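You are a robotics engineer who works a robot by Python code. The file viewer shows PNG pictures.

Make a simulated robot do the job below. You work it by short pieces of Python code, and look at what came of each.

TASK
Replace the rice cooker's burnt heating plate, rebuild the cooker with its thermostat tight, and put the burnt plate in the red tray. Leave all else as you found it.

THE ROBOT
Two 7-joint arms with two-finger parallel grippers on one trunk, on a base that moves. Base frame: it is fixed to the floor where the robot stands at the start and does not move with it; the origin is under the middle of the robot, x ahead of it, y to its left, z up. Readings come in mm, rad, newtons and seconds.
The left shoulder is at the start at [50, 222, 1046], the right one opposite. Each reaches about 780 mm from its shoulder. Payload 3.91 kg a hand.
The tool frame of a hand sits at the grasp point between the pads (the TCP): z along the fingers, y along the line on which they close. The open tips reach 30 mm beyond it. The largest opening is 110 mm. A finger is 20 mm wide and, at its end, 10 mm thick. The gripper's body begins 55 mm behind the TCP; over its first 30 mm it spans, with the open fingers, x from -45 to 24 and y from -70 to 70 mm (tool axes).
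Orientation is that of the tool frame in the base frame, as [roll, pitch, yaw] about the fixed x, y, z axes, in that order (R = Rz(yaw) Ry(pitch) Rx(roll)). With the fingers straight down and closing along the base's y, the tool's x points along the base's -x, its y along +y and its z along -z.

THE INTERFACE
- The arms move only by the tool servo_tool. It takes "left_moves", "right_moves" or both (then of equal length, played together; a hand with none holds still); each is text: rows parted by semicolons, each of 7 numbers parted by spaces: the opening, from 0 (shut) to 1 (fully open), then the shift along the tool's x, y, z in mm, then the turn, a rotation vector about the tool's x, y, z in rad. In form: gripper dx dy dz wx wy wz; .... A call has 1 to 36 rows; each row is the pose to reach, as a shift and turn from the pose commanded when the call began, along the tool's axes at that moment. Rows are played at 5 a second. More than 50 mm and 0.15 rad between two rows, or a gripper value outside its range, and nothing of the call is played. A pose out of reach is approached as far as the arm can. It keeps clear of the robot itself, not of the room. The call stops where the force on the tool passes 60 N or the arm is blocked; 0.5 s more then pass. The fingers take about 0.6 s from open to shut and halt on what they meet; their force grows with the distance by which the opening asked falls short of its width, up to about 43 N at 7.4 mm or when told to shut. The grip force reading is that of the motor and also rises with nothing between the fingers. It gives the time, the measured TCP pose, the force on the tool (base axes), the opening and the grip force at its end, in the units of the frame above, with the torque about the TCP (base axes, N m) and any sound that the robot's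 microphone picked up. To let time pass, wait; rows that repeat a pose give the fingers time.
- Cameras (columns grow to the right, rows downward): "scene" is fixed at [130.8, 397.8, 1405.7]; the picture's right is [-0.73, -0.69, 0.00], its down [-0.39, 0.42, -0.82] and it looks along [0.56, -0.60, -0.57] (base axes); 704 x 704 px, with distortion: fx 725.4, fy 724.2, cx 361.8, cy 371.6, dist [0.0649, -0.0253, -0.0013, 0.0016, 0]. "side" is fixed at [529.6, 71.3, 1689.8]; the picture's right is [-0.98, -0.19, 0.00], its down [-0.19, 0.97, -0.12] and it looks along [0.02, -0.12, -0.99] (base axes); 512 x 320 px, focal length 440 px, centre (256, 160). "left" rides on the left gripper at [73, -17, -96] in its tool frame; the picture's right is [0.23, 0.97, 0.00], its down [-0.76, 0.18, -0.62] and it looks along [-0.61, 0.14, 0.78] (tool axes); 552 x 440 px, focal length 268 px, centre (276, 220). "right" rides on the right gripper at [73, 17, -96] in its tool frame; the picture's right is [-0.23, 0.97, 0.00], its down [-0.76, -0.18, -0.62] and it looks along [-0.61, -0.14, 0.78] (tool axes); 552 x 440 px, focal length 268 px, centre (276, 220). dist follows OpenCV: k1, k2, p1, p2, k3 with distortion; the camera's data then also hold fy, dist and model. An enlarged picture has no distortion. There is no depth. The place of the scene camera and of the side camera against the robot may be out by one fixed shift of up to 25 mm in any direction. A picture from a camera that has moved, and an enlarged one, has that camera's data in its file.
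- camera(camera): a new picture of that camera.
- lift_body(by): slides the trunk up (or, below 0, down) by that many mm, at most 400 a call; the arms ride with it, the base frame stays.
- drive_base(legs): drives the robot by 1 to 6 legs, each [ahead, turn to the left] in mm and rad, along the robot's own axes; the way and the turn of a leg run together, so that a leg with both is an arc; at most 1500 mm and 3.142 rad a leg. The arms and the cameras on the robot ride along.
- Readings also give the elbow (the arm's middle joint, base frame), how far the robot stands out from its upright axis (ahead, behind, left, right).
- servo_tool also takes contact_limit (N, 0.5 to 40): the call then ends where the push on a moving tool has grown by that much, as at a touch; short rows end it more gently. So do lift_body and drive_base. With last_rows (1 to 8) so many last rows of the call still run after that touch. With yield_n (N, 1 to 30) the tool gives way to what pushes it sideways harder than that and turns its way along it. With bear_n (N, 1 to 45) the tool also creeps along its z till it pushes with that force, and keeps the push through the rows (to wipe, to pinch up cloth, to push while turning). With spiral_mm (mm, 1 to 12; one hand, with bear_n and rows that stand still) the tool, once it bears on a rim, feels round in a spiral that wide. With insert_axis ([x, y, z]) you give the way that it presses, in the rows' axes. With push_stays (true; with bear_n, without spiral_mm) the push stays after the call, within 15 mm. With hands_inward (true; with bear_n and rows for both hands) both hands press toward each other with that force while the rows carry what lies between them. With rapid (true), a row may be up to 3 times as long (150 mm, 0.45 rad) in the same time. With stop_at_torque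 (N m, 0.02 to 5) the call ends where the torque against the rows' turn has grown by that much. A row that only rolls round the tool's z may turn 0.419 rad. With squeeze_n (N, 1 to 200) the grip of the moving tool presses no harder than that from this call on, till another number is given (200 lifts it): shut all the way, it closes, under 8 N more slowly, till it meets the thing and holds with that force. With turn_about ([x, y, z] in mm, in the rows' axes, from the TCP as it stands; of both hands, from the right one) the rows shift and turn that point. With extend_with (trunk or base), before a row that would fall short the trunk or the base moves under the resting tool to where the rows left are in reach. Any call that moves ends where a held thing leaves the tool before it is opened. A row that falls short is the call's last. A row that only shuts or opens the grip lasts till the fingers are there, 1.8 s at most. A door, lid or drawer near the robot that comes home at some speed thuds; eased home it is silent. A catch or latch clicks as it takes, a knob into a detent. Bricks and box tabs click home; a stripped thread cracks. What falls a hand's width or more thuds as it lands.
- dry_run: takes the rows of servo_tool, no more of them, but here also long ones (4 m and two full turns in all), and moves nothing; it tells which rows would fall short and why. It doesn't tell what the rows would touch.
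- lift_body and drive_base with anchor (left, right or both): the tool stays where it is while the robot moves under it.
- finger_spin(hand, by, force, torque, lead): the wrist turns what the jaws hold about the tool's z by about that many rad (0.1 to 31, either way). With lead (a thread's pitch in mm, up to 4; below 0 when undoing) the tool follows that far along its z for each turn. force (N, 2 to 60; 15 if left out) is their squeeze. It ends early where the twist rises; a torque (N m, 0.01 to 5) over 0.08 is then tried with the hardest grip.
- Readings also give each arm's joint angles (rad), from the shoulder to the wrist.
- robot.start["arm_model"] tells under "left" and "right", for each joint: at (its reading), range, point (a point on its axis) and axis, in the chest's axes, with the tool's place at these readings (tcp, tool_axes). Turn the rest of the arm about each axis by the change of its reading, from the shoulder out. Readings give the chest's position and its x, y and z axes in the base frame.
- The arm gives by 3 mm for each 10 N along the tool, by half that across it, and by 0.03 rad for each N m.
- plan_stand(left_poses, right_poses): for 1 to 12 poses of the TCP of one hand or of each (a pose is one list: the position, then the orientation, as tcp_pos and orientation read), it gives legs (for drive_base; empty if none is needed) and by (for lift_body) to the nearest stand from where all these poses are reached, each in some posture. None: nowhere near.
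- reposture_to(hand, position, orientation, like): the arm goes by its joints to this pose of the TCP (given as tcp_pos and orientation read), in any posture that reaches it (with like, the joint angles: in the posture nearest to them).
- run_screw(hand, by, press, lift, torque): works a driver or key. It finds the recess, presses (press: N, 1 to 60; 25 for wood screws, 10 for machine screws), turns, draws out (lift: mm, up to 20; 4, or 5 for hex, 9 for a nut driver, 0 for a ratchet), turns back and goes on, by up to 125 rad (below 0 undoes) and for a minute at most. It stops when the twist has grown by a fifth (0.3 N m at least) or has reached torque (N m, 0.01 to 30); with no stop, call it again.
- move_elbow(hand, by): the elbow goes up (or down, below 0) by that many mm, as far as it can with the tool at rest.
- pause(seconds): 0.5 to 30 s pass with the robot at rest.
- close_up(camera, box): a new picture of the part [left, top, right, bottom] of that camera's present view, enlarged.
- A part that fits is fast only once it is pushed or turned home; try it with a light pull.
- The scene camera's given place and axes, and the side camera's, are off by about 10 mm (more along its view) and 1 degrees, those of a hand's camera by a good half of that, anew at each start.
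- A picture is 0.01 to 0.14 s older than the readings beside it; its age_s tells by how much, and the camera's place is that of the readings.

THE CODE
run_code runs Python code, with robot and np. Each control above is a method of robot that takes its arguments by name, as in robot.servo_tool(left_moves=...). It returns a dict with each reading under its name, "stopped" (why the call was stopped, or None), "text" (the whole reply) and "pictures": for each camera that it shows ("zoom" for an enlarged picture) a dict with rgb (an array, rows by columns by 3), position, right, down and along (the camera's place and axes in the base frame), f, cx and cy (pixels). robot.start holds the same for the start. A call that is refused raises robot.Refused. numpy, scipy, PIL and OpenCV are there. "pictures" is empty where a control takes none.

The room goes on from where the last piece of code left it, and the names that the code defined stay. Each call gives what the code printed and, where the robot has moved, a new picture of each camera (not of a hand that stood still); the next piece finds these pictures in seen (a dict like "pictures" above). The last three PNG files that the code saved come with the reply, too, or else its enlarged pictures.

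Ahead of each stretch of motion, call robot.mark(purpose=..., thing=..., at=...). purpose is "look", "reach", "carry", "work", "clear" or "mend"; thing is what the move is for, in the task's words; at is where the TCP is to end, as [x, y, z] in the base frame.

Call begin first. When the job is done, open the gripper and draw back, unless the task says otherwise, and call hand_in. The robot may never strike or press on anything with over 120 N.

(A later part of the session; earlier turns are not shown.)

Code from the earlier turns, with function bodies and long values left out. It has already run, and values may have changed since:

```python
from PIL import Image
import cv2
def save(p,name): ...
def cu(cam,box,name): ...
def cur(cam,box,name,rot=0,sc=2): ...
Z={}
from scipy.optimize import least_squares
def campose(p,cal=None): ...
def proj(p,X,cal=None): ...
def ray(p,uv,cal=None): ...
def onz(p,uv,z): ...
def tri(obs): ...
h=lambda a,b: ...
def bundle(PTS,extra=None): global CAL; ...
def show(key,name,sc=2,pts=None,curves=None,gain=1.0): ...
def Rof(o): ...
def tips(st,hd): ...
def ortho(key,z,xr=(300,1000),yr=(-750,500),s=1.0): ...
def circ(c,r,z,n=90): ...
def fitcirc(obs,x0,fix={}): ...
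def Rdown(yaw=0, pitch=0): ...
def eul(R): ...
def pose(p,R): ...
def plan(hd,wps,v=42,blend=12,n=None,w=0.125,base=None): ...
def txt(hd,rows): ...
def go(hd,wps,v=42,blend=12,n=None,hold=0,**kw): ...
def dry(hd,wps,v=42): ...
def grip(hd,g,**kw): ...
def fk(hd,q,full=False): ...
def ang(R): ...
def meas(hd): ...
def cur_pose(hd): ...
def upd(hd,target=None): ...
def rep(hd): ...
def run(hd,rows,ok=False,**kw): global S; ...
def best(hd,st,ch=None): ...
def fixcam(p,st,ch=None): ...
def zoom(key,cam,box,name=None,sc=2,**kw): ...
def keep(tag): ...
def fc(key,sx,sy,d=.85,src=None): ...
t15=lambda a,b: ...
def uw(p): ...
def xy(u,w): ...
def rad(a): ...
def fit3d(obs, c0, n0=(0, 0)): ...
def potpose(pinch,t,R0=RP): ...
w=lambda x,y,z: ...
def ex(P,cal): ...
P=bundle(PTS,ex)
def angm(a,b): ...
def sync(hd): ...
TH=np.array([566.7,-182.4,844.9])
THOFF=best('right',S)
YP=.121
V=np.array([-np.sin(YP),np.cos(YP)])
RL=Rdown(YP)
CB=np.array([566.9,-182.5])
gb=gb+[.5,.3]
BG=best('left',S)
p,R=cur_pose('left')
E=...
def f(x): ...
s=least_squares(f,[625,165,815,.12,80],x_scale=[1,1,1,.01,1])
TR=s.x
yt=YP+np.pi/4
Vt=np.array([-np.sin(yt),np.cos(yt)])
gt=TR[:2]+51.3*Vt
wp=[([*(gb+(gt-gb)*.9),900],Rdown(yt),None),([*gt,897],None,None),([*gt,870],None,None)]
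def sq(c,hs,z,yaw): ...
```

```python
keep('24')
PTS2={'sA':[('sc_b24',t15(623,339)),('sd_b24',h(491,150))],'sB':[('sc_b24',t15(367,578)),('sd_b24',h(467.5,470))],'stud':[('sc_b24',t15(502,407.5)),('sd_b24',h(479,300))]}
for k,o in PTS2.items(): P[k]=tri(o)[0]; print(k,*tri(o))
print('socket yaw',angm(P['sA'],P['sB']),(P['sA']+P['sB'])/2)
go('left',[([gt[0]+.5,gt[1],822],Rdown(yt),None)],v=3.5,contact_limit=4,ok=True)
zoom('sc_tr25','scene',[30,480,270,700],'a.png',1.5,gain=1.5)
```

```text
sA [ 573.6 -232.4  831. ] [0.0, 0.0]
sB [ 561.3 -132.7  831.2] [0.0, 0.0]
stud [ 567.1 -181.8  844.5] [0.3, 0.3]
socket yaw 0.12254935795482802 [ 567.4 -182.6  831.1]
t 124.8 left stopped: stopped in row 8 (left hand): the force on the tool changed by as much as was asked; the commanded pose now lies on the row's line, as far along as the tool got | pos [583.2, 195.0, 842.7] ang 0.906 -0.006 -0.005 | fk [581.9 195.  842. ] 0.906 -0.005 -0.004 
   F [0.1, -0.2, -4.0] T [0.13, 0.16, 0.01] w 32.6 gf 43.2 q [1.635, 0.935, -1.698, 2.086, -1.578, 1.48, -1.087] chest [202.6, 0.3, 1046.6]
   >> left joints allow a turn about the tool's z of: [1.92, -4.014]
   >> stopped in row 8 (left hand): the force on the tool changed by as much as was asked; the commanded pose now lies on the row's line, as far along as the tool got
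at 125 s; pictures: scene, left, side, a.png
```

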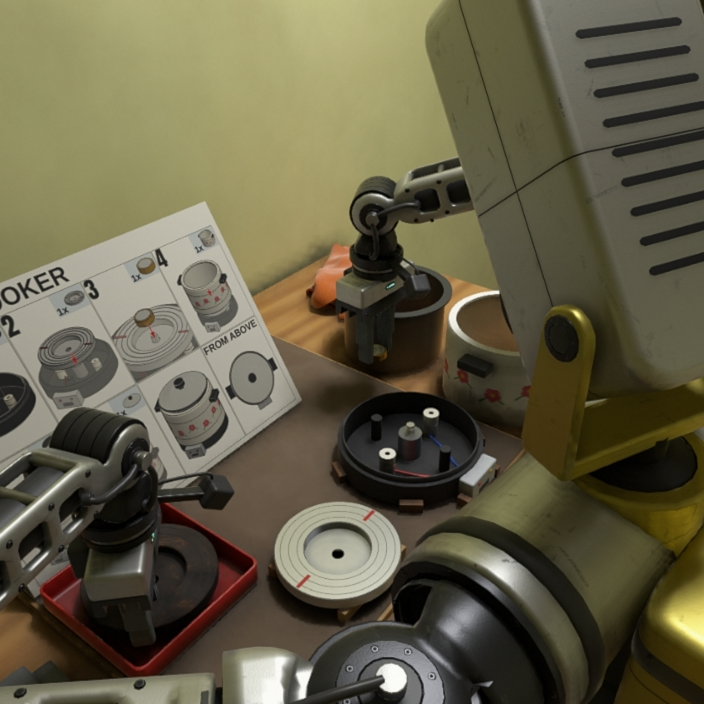

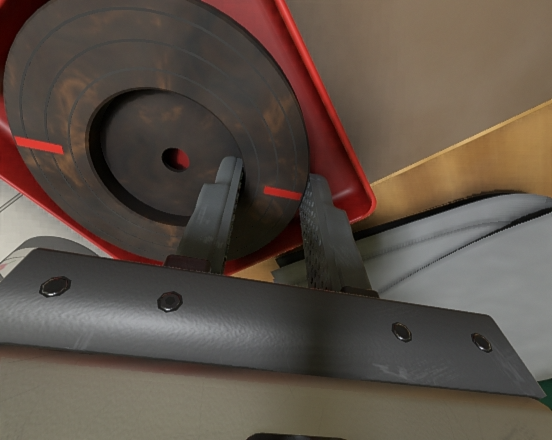

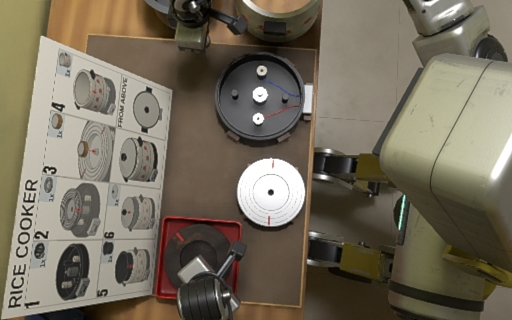

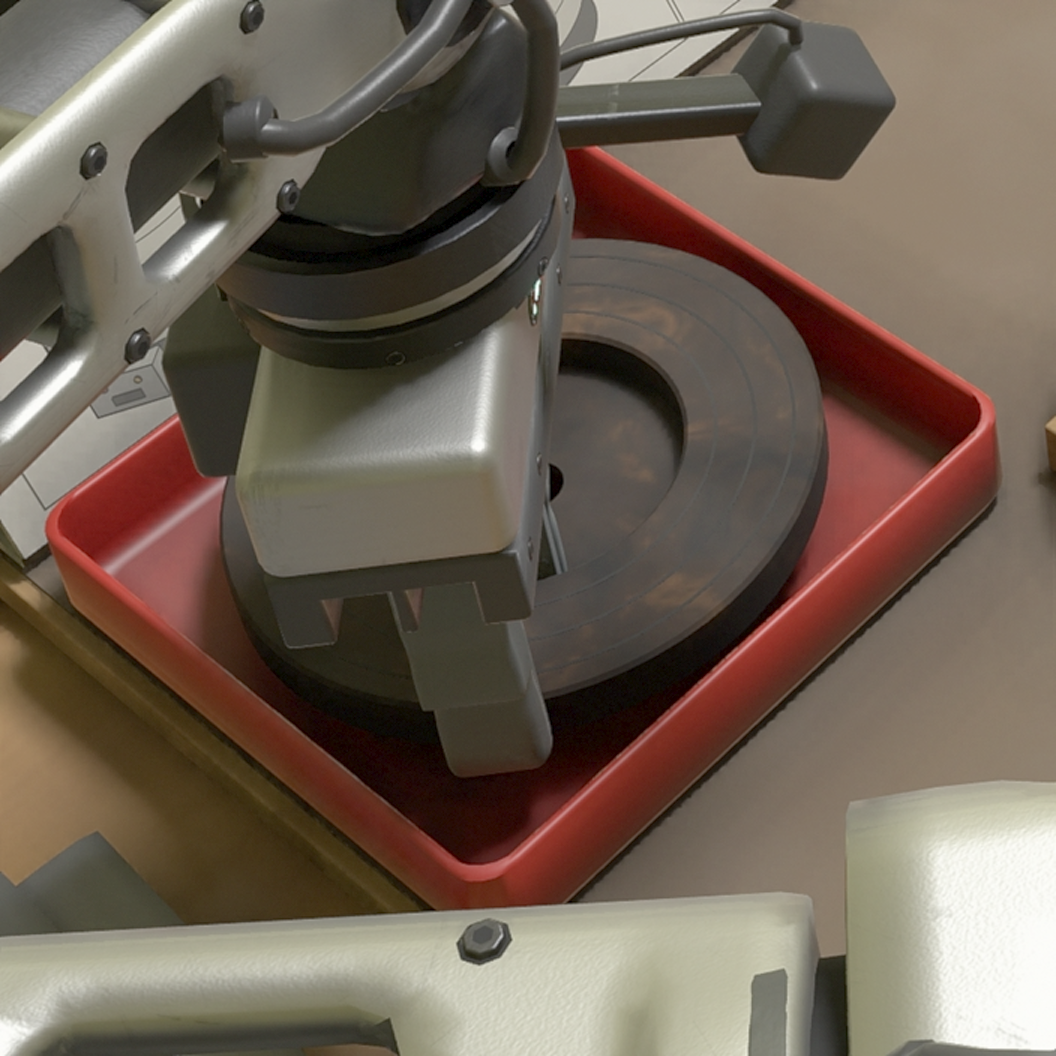

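```python
sync('left'); p,R=cur_pose('left')
run('left',[(0,p-[0,0,1.3],R)])
robot.mark(purpose='clear',thing='burnt heating plate',at=[582,195,885])
grip('left',.385)
CN=(P['Ao']+P['Bo'])[:2]/2; gn=CN+51.3*V; print(CN,gn)
robot.mark(purpose='reach',thing='new heating plate',at=[float(gn[0]),float(gn[1]),841])
go('left',[([*p[:2],885],None,None),([*gn,885],RL,.42),([*gn,858],None,None)],v=30,blend=8)
zoom('l_n26','left',[0,0,440,330],'a.png',curves=[circ(CN,68,819.3),circ(CN,36,819.3)],pts=[P[k] for k in('Ai','Ao','Bi','Bo')],gain=1.2)
zoom('sd_tr26','side',[130,205,290,305],'b.png',gain=1.3)
```

```text
t 125.1 left stopped: None | pos [583.2, 195.0, 842.7] ang 0.906 -0.006 -0.005 | fk [581.7 195.  841.7] 0.906 -0.004 -0.004 
   F [0.2, 0.2, -0.3] T [0.11, 0.17, 0.02] w 32.6 gf 42.8 q [1.634, 0.935, -1.698, 2.086, -1.578, 1.48, -1.087] chest [202.5, 0.3, 1046.6]
   >> left joints allow a turn about the tool's z of: [1.92, -4.014]
t 125.7 left stopped: None | pos [582.1, 194.4, 840.3] ang 0.907 0.001 -0.002 | fk [582.5 195.2 841.1] 0.908 -0.002 0.001 
   F [0.0, 0.8, -0.8] T [0.01, 0.0, 0.0] w 42.9 gf 0.0 q [1.634, 0.93, -1.7, 2.08, -1.578, 1.484, -1.086] chest [202.4, 0.3, 1046.6]
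   >> left_mean force: [0.02, -0.12, 0.16]
   >> right_mean force: [-0.29, 0.09, -0.56]
   >> left joints allow a turn about the tool's z of: [1.92, -4.014]
[507.9   7.1] [501.7  58. ]
t 128.3 left stopped: None | pos [500.6, 56.8, 857.8] ang 0.121 0.001 0.003 | fk [500.8  57.7 857.8] 0.120 0.002 0.004 
   F [-0.2, -0.1, 0.2] T [-0.04, 0.02, 0.01] w 45.5 gf 0.1 q [1.646, 0.49, -1.637, 2.213, -1.534, 1.51, -1.302] chest [202.4, 0.3, 1046.3]
   >> left joints allow a turn about the tool's z of: [1.571, -4.363]
at 128 s; pictures: scene, left, side, a.png, b.png
```

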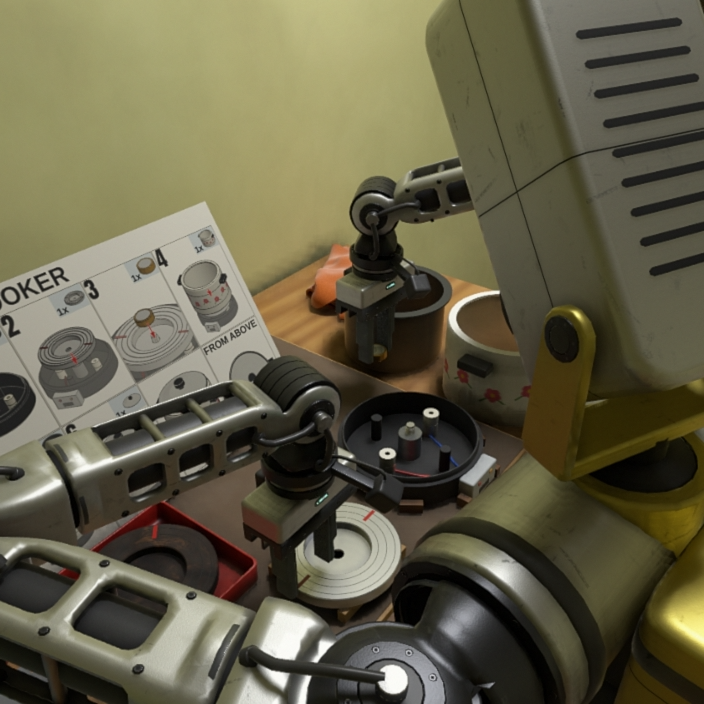

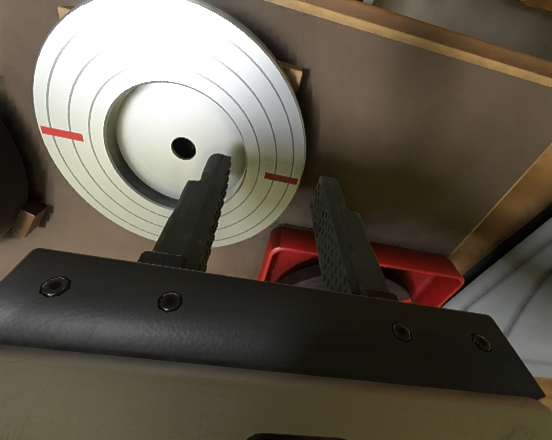

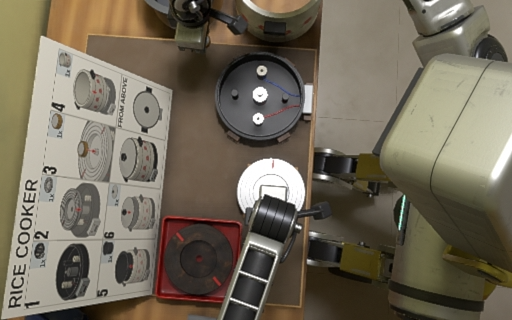

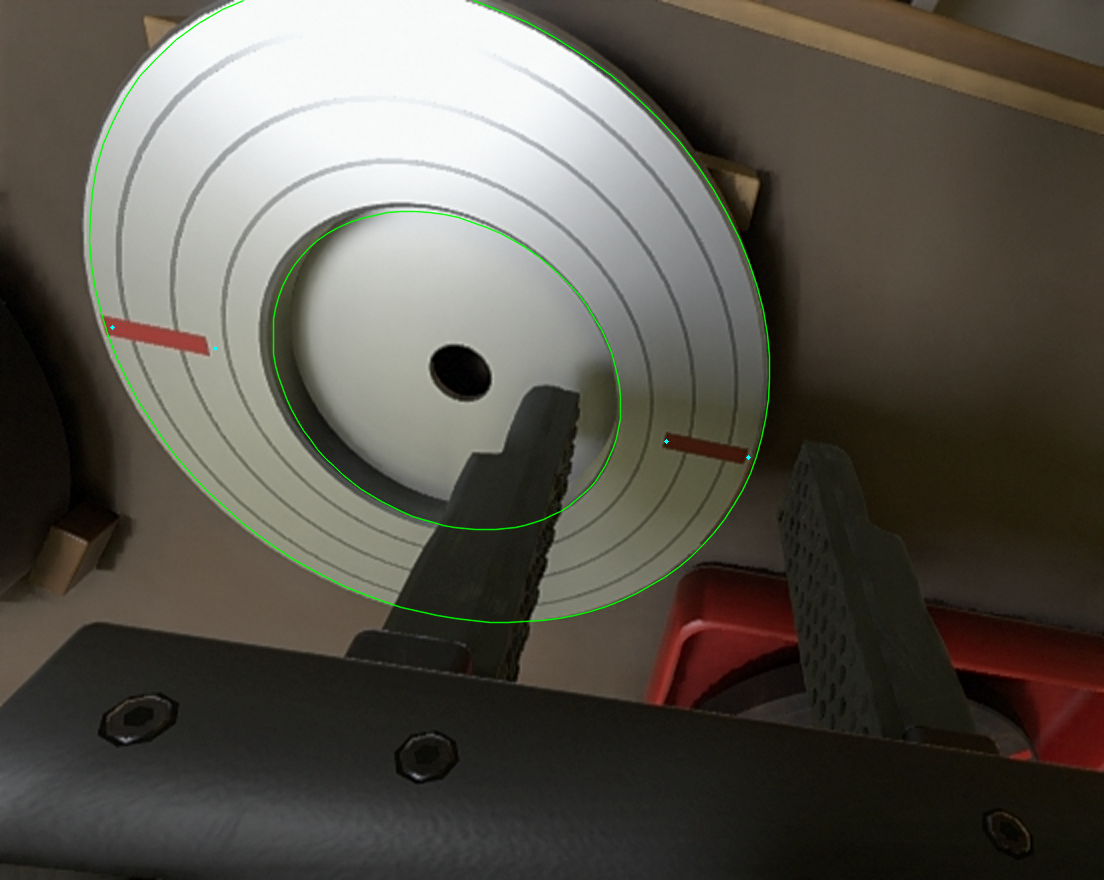

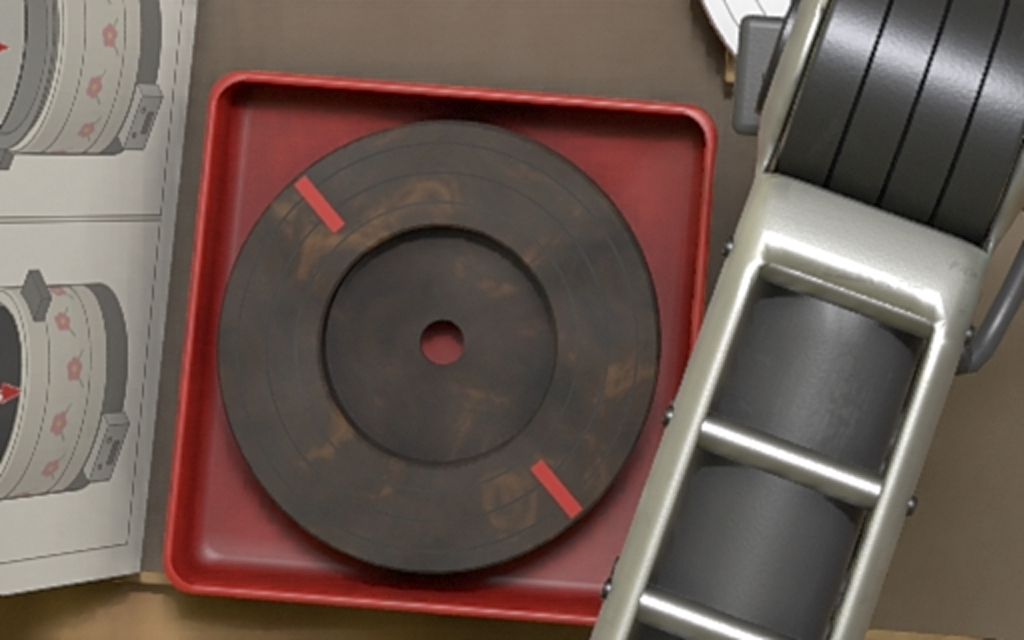

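```python
def marks(key,guess=((80,170),(353,228))):
    im=Z[key]['rgb'].astype(float); r=im[...,0]/(im[...,1]+im[...,2]+10)*2
    out=[]
    n,lab,st,ce=cv2.connectedComponentsWithStats((r>1.6).astype(np.uint8))
    for g in guess:
        c=[i for i in range(1,n) if st[i,4]>120]; i=min(c,key=lambda i:np.linalg.norm(ce[i]-g)); out.append((ce[i],st[i,4]))
    return out
def platepose(key,**k):
    (a,na),(b,nb)=marks(key,**k); t=Z[key]['tool'][0]
    from scipy.optimize import brentq
    z=brentq(lambda z:np.linalg.norm(onz(Z[key],a,z)-onz(Z[key],b,z))-113.4,t[2]-100,t[2]+20)
    A,B=onz(Z[key],a,z),onz(Z[key],b,z); c=(A+B)/2
    print(key,a,na,b,nb,'centre',c,'rel',c-t,'yaw %.4f'%angm(A,B)); return c,angm(A,B)
for k in ('l_b19','l_b20','l_b21','l_b22','l_n26'): platepose(k)
c20,_=platepose('l_b20'); c26,y26=platepose('l_n26')
pg=c26-(c20-Z['l_b20']['tool'][0]); print(pg)
```

```text
l_b19 [ 80.8 165.5] 626 [352.9 221.8] 502 centre [ 567.5 -182.6  845. ] rel [  6.8 -51.1 -38.7] yaw 0.1221
l_b20 [ 47.3 181.2] 753 [352.7 241.7] 576 centre [ 566.7 -182.8  845. ] rel [  5.8 -51.9 -20.4] yaw 0.1192
l_b21 [ 48.5 181.7] 746 [353.4 242. ] 546 centre [ 566.8 -182.7  845.1] rel [  5.8 -51.7 -20.3] yaw 0.1211
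l_b22 [ 48.6 181.8] 749 [352.8 241.8] 533 centre [ 566.8 -183.1  849.2] rel [  6.2 -51.6 -21.2] yaw 0.1172
l_n26 [ 77.  167.3] 455 [352.4 223.8] 314 centre [507.4   6.  821. ] rel [  6.7 -51.4 -36.8] yaw 0.1197
l_b20 [ 47.3 181.2] 753 [352.7 241.7] 576 centre [ 566.7 -182.8  845. ] rel [  5.8 -51.9 -20.4] yaw 0.1192
l_n26 [ 77.  167.3] 455 [352.4 223.8] 314 centre [507.4   6.  821. ] rel [  6.7 -51.4 -36.8] yaw 0.1197
[501.6  57.9 841.4]
at 128 s; pictures: none, as the robot has not moved
```

```python
sync('left'); pg[2]=841.3
go('left',[(pg,RL,.4)],v=6,contact_limit=6,ok=True)
grip('left',0)
zoom('l_n27','left',[0,0,440,330]); platepose('l_n27')
robot.mark(purpose='carry',thing='new heating plate',at=[561,-131,865])
tg=BG[0].copy()
go('left',[([*pg[:2],860],None,None)],v=7,contact_limit=12)
go('left',[([*pg[:2],899],None,None),([*tg[:2],901],None,None),([*tg[:2],885],None,None)],v=26,blend=8)
zoom('l_n28','left',[0,0,440,330],'a.png',curves=[circ(CB,5,844.5)],gain=1.2); platepose('l_n28')
zoom('sc_n28','scene',[365,375,465,475],'b.png',1.5,gain=1.5)
```

```text
t 129.6 left stopped: None | pos [502.1, 58.2, 841.1] ang 0.120 -0.002 -0.001 | fk [501.7  57.9 841.3] 0.120 -0.002 -0.001 
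   F [0.8, 0.0, 0.1] T [0.02, -0.02, 0.0] w 42.8 gf 0.1 q [1.613, 0.492, -1.669, 2.213, -1.59, 1.485, -1.302] chest [202.4, 0.3, 1046.3]
   >> left joints allow a turn about the tool's z of: [1.571, -4.189]
t 130.4 left stopped: None | pos [501.9, 58.3, 841.1] ang 0.120 -0.002 -0.001 | fk [501.7  57.9 841.3] 0.120 -0.002 -0.001 
   F [-1.7, 0.3, -0.9] T [-0.02, -0.04, -0.02] w 33.2 gf 43.1 q [1.613, 0.492, -1.669, 2.213, -1.59, 1.485, -1.302] chest [202.4, 0.3, 1046.3]
   >> left_mean force: [-0.05, 0.13, 0.25]
   >> right_mean force: [0.11, -0.05, -0.47]
   >> left joints allow a turn about the tool's z of: [1.571, -4.189]
l_n27 [ 49.5 181. ] 551 [354.1 241. ] 351 centre [507.4   6.5 820.7] rel [  5.6 -51.6 -20.5] yaw 0.1228
t 131.8 left stopped: None | pos [502.8, 58.5, 860.4] ang 0.122 0.001 -0.001 | fk [501.   58.2 859.7] 0.120 0.002 -0.001 
   F [-0.1, -0.2, -3.7] T [0.22, 0.02, 0.01] w 32.6 gf 43.0 q [1.644, 0.496, -1.628, 2.215, -1.531, 1.513, -1.306] chest [202.6, 0.3, 1046.3]
   >> left joints allow a turn about the tool's z of: [1.571, -4.363]
t 134.6 left stopped: None | pos [562.2, -130.9, 886.4] ang 0.120 0.001 0.001 | fk [ 560.6 -131.3  885.1] 0.121 0.003 -0.001 
   F [0.7, 0.2, -3.8] T [0.21, 0.03, 0.01] w 32.6 gf 43.2 q [1.682, -0.152, -1.59, 1.424, -1.454, 1.55, -1.447] chest [202.6, 0.2, 1046.6]
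   >> left joints allow a turn about the tool's z of: [1.571, -4.538]
l_n28 [ 50.  181.2] 559 [353.9 241.2] 253 centre [ 566.9 -182.7  864.9] rel [  5.7 -51.5 -20.7] yaw 0.1236
at 135 s; pictures: scene, left, side, a.png, b.png
```

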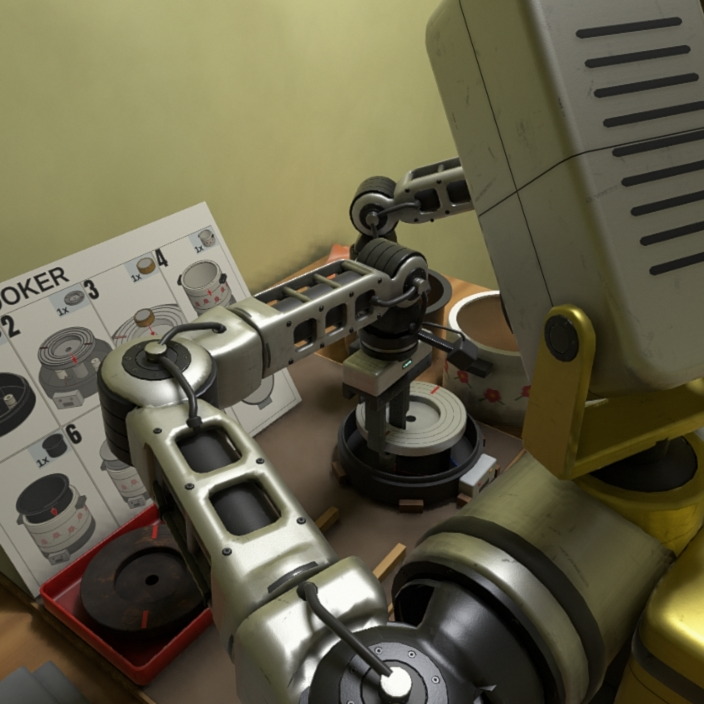

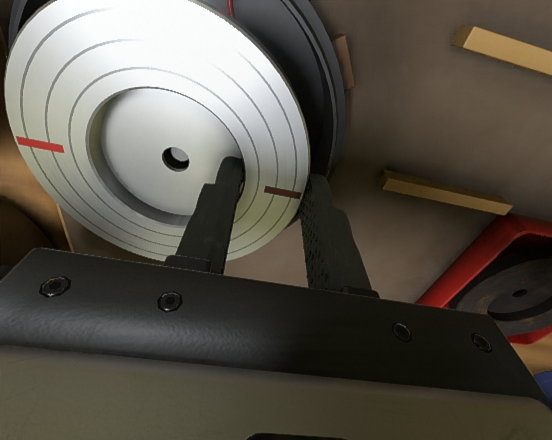

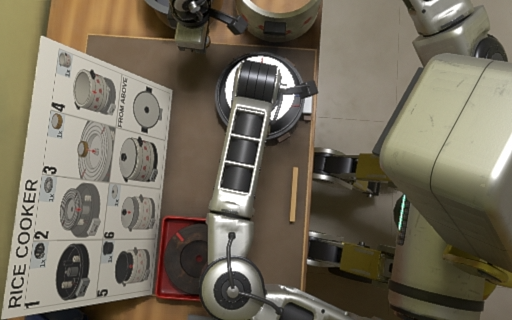

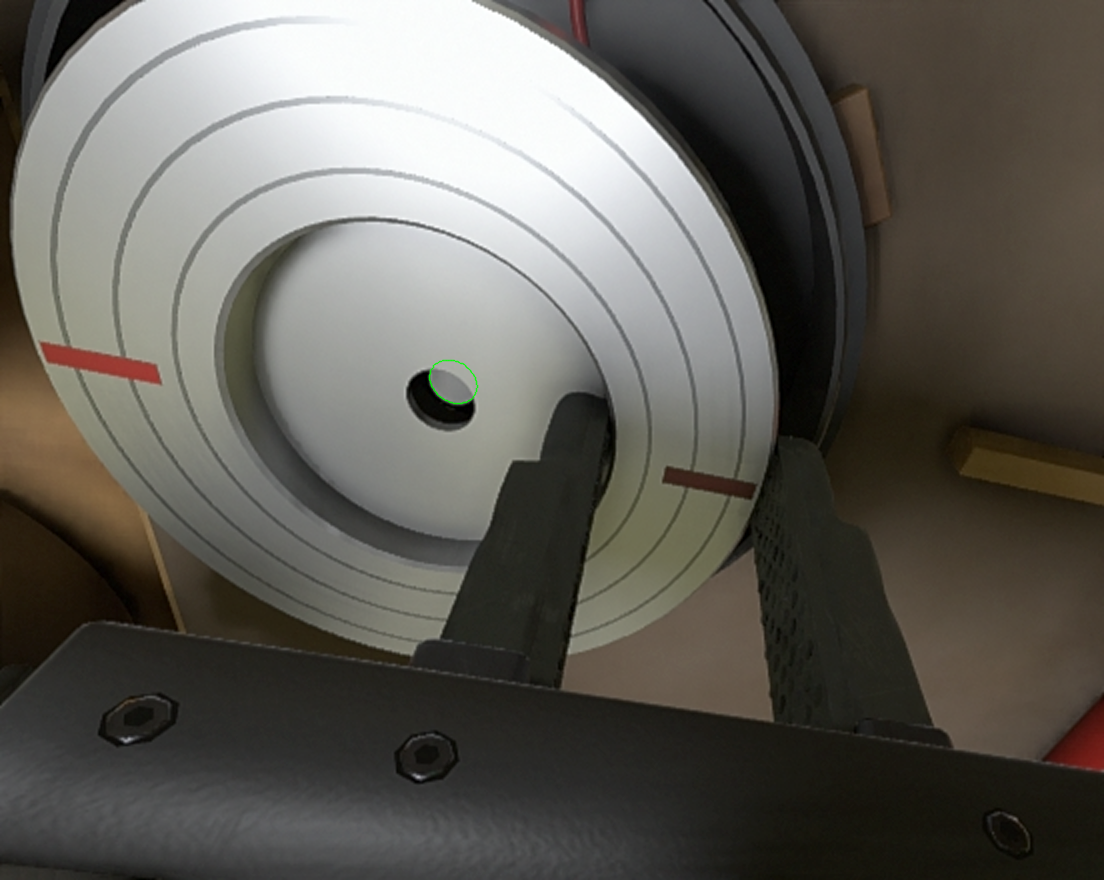

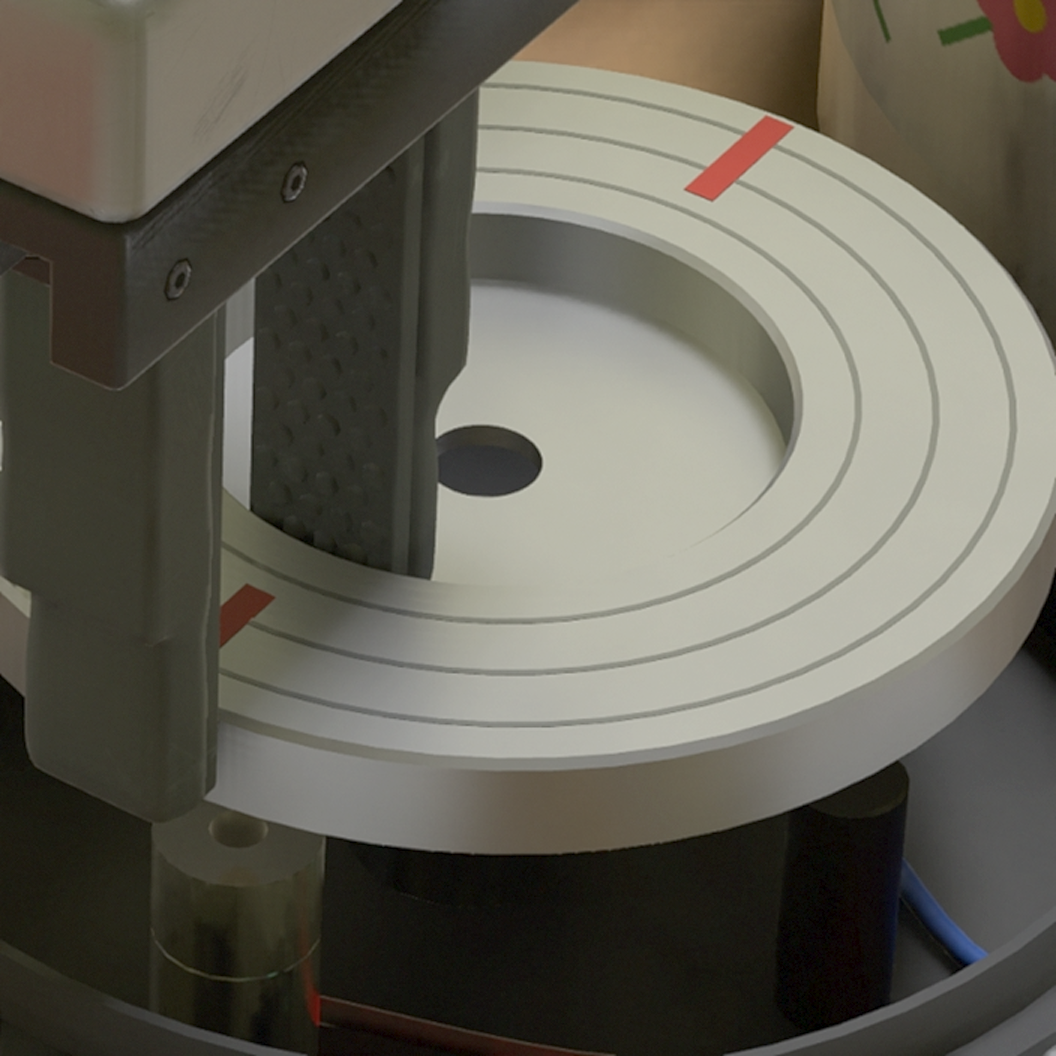

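```python
sync('left'); p,R=cur_pose('left')
go('left',[([p[0]-.2,p[1],862.5],R,None)],v=2.2,contact_limit=6,ok=True)
zoom('l_n29','left',[0,0,440,330],'a.png',curves=[circ(CB,5,844.5)],gain=1.2); platepose('l_n29')
zoom('sc_n29','scene',[365,375,465,475],'b.png',1.5,gain=1.5,pts=[P[k] for k in('bAi','bAo','bBi','bBo')])
```

```text
t 137.7 left stopped: stopped in row 13 (left hand): the force on the tool changed by as much as was asked; the commanded pose now lies on the row's line, as far along as the tool got | pos [560.8, -131.0, 867.1] ang 0.120 -0.001 -0.001 | fk [ 560.9 -130.3  866.1] 0.121 -0.000 -0.003 
   F [-0.8, -0.9, -1.7] T [0.14, -0.07, -0.07] w 32.6 gf 42.8 q [1.651, -0.148, -1.621, 1.435, -1.484, 1.517, -1.442] chest [202.5, 0.2, 1046.5]
   >> left joints allow a turn about the tool's z of: [1.571, -4.538]
   >> stopped in row 13 (left hand): the force on the tool changed by as much as was asked; the commanded pose now lies on the row's line, as far along as the tool got
l_n29 [ 50.1 181.2] 557 [354.  241.1] 299 centre [ 566.6 -182.2  845.9] rel [  5.7 -51.6 -20.6] yaw 0.1251
at 138 s; pictures: scene, left, side, a.png, b.png
```

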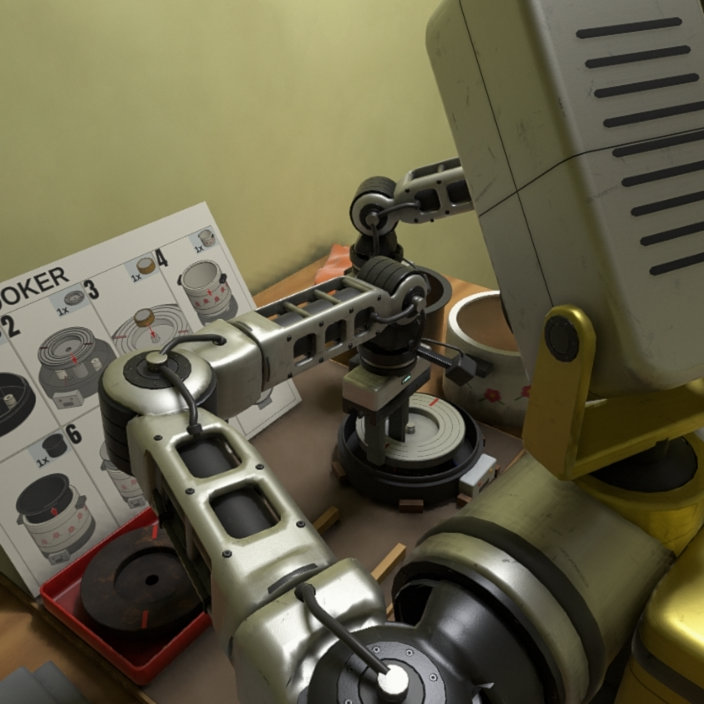

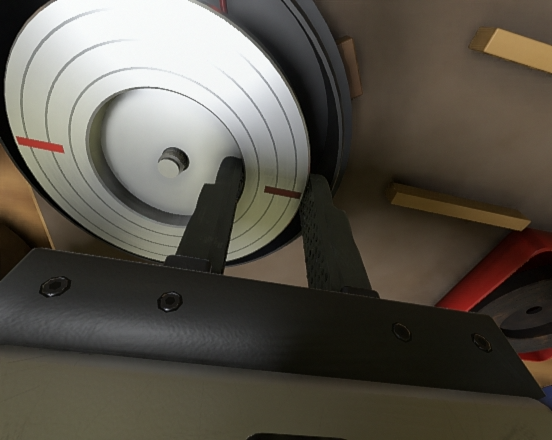

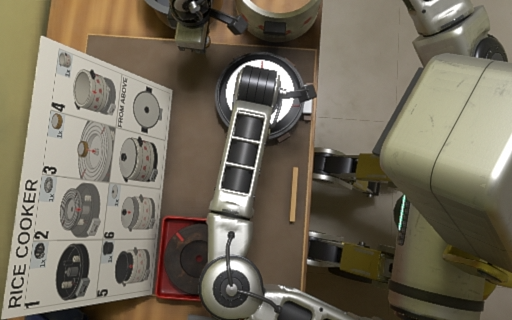

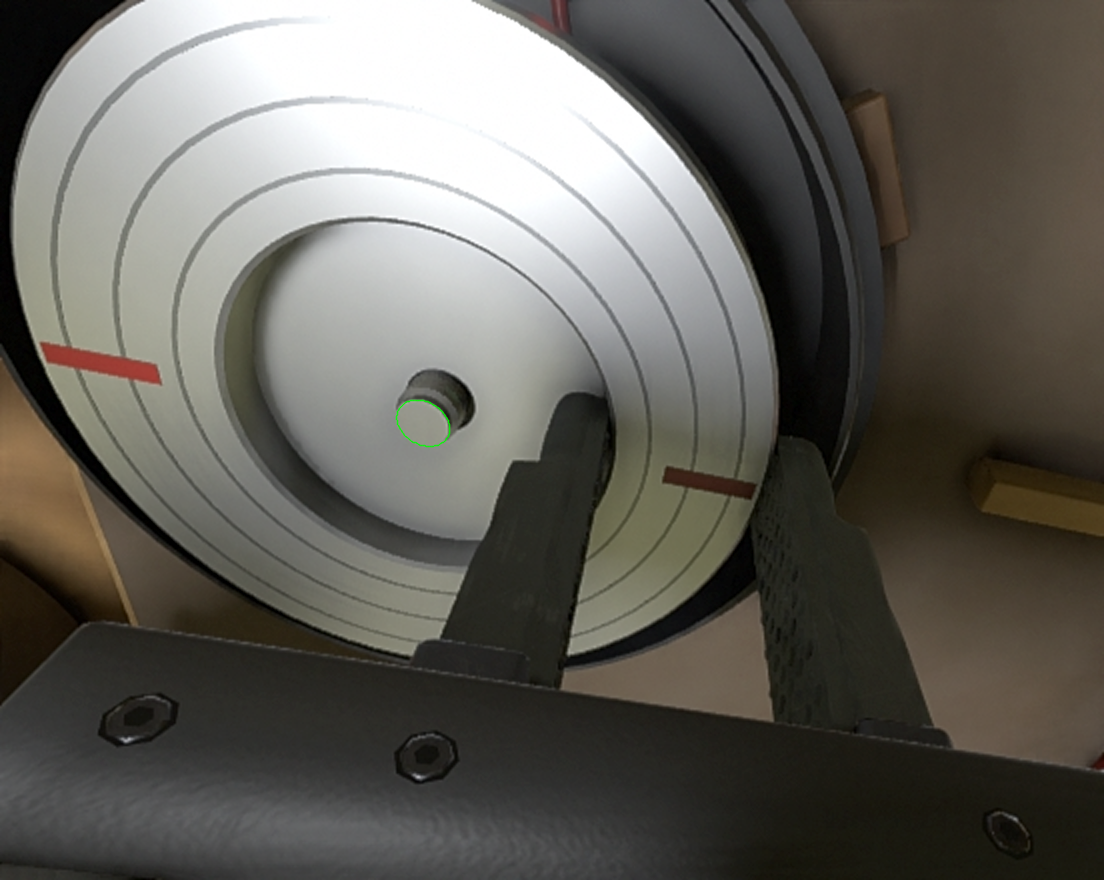

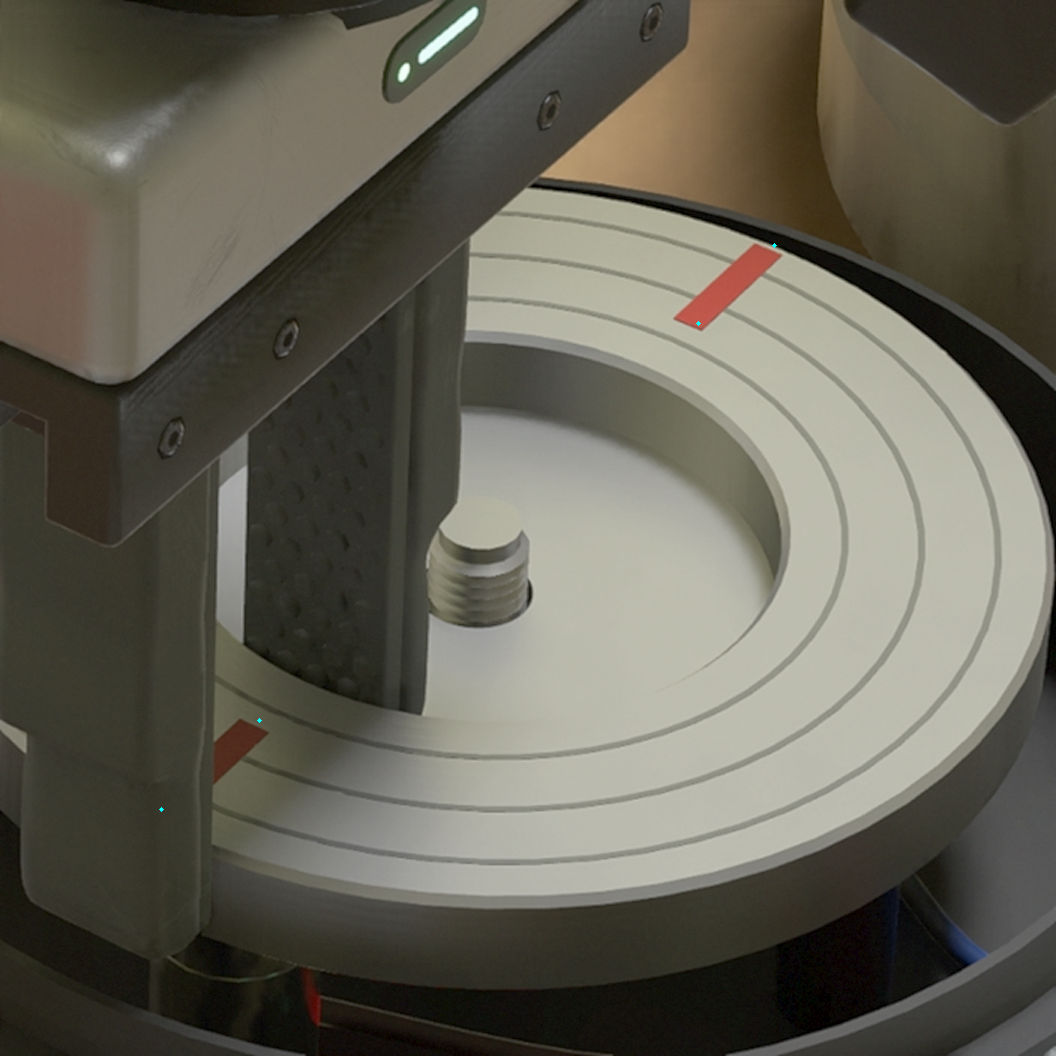

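```python
sync('left'); p,R=cur_pose('left')
robot.mark(purpose='work',thing='new heating plate',at=[561,-131,865])
run('left',[(0,p-[0,0,1.8],R),(0,p-[0,0,3.2],R)])
robot.mark(purpose='clear',thing='new heating plate',at=[610,110,960])
run('left',[(0,p-[0,0,.8],R),(.41,p-[0,0,.6],R),(.41,p,R)])
go('left',[([*p[:2],905],None,None),([610,110,960],None,.6)],v=36,blend=8)
zoom('sc_t30','scene',[375,390,447,462],'a.png',1,gain=1.2)
Image.fromarray(np.hstack([Z['sc_t18']['rgb'],Z['sc_t30']['rgb']])).save('a.png')
zoom('sd_b30','side',[190,48,340,144],'b.png',2,gain=.8)
zoom('r_t30','right',[160,80,400,270],'c.png',gain=1.5)
```

```text
t 138.3 left stopped: None | pos [560.8, -131.0, 867.1] ang 0.120 -0.001 -0.001 | fk [ 560.7 -130.3  865.4] 0.121 0.001 -0.003 
   F [-0.6, -0.7, 3.7] T [0.26, 0.03, 0.0] w 32.6 gf 42.8 q [1.649, -0.148, -1.621, 1.435, -1.485, 1.517, -1.442] chest [202.2, 0.3, 1046.7]
   >> left joints allow a turn about the tool's z of: [1.571, -4.538]
t 139.2 left stopped: None | pos [561.2, -130.5, 864.2] ang 0.121 -0.001 -0.006 | fk [ 561.  -130.7  864.5] 0.121 -0.000 -0.005 
   F [0.4, -0.6, 0.6] T [0.0, -0.04, 0.05] w 44.9 gf 0.4 q [1.648, -0.148, -1.623, 1.435, -1.487, 1.513, -1.442] chest [202.4, 0.3, 1046.6]
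   >> left joints allow a turn about the tool's z of: [1.571, -4.538]
t 141.9 left stopped: None | pos [611.0, 110.7, 957.4] ang 0.121 0.001 -0.006 | fk [609.9 109.5 958.4] 0.117 0.001 -0.004 
   F [-0.3, 0.1, -0.9] T [-0.02, -0.02, 0.04] w 65.7 gf 0.0 q [1.759, 0.602, -1.461, 1.834, -1.36, 1.733, -1.766] chest [202.5, 0.3, 1046.6]
   >> left joints allow a turn about the tool's z of: [1.222, -4.887]
at 142 s; pictures: scene, left, side, a.png, b.png, c.png
```

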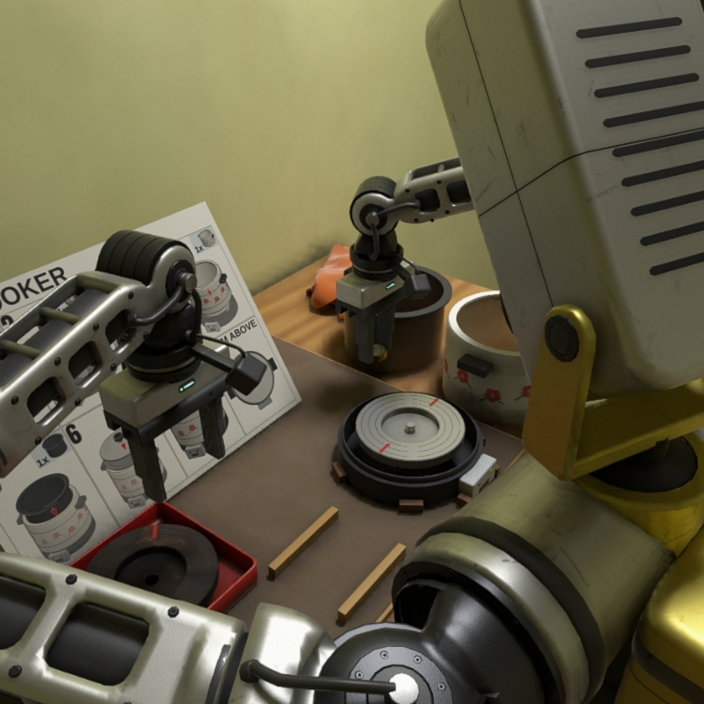

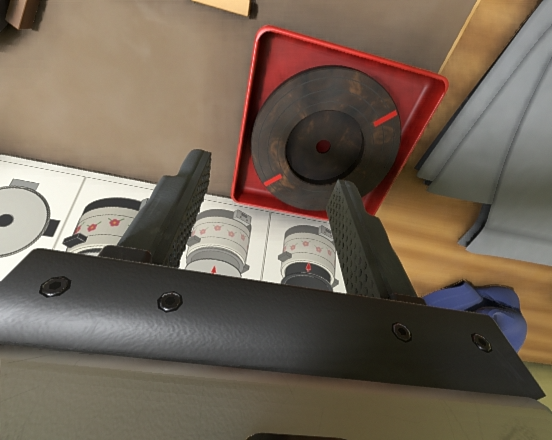

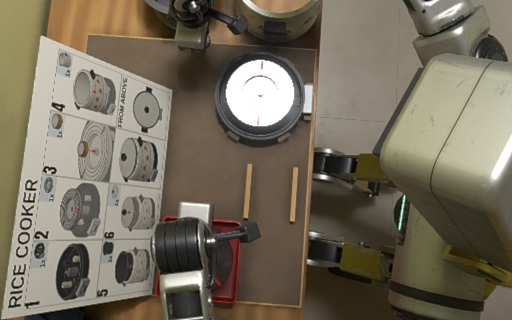

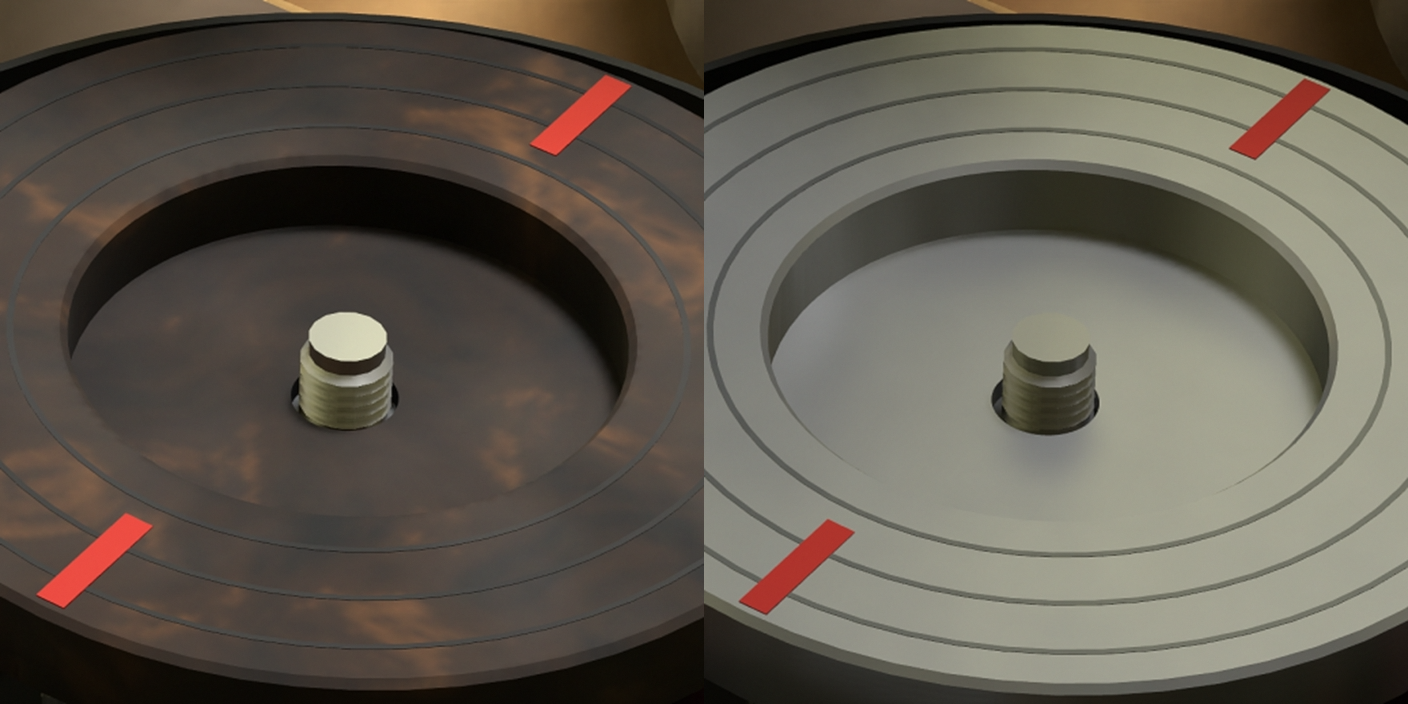

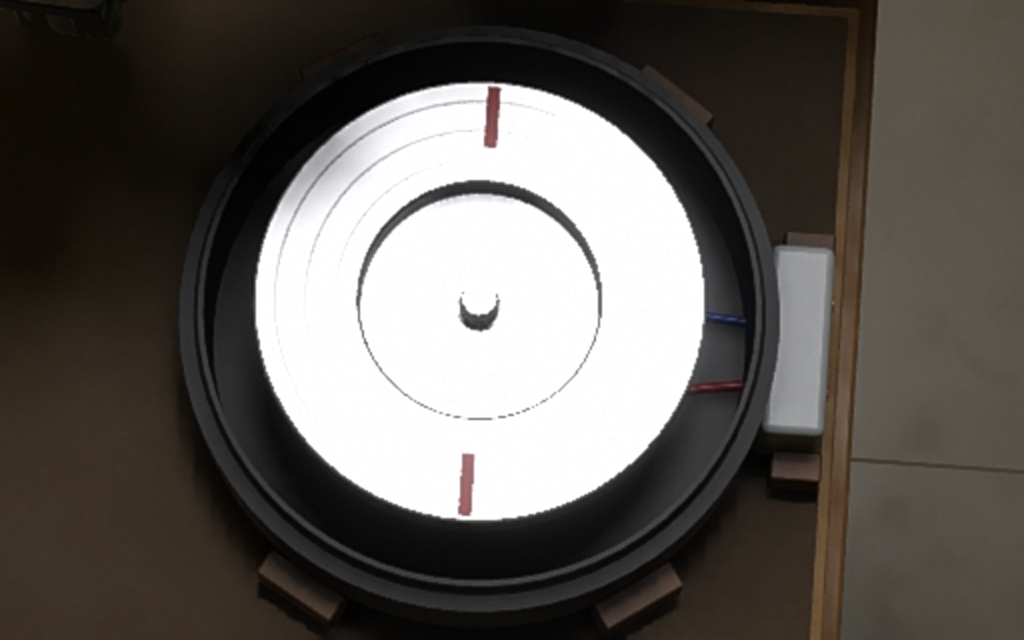

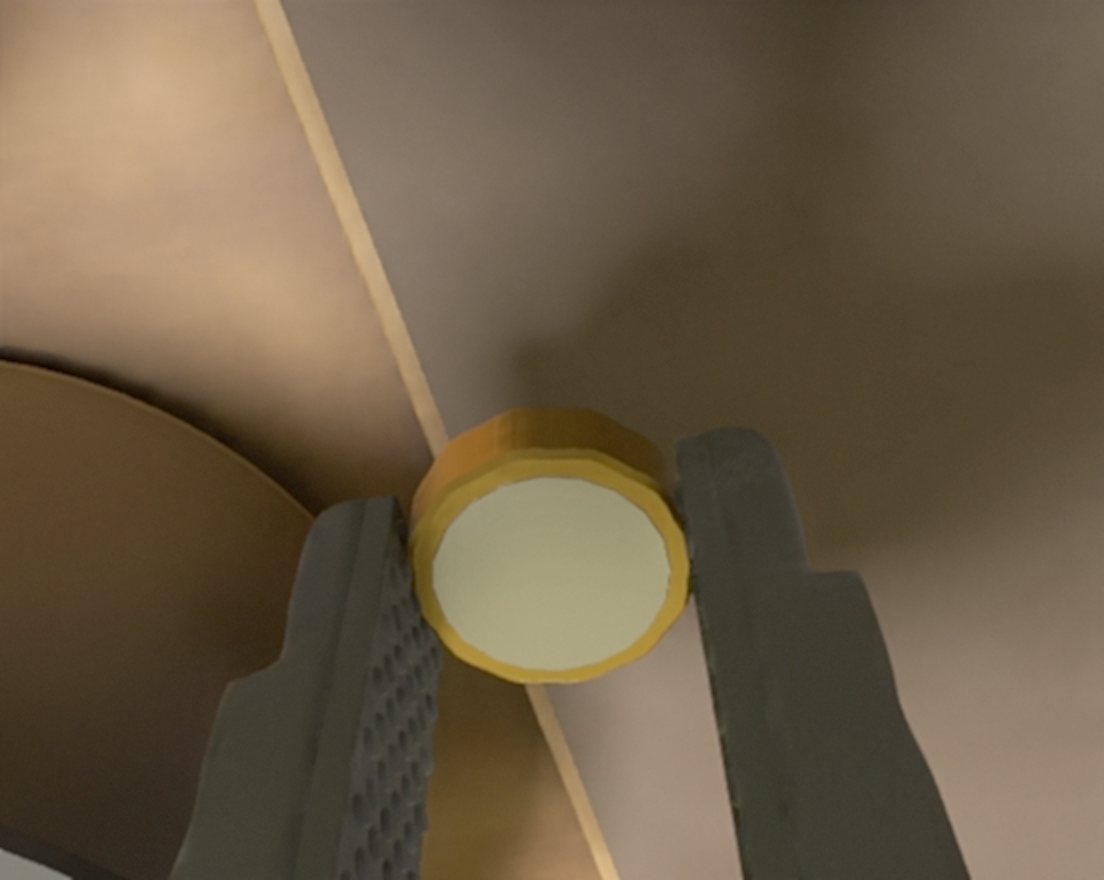

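```python
keep('30'); sync('right')
print(THOFF[0],ang(THOFF[1]).round(3).tolist())
robot.mark(purpose='carry',thing='thermostat',at=[567,-182,875])
RT2=Rdown(.55)
go('right',[([640,-228,895],Rdown(.27),None),([566.8,-182.4,897],RT2,None),([566.8,-182.4,882],None,None)],v=22,blend=6)
zoom('r_t31','right',[160,80,400,270],'a.png',curves=[circ(TH,36,844.5)],gain=1.2)
zoom('sc_t31','scene',[375,385,447,457],'b.png',1,gain=1.5)
```

```text
[ 567.  -182.7  876.4] [0.611, -0.0, 0.008]
t 144.3 right stopped: None | pos [565.8, -182.1, 881.3] ang 0.552 -0.004 -0.001 | fk [ 566.  -182.9  880.8] 0.551 -0.002 -0.002 
   F [-0.1, 0.1, -0.6] T [0.01, 0.0, 0.02] w 29.5 gf 41.6 q [-0.899, 2.374, 0.873, 2.14, -1.26, 1.175, -2.55] chest [202.5, 0.3, 1047.0]
   >> right joints allow a turn about the tool's z of: [5.585, -0.524]
at 144 s; pictures: scene, right, side, a.png, b.png
```

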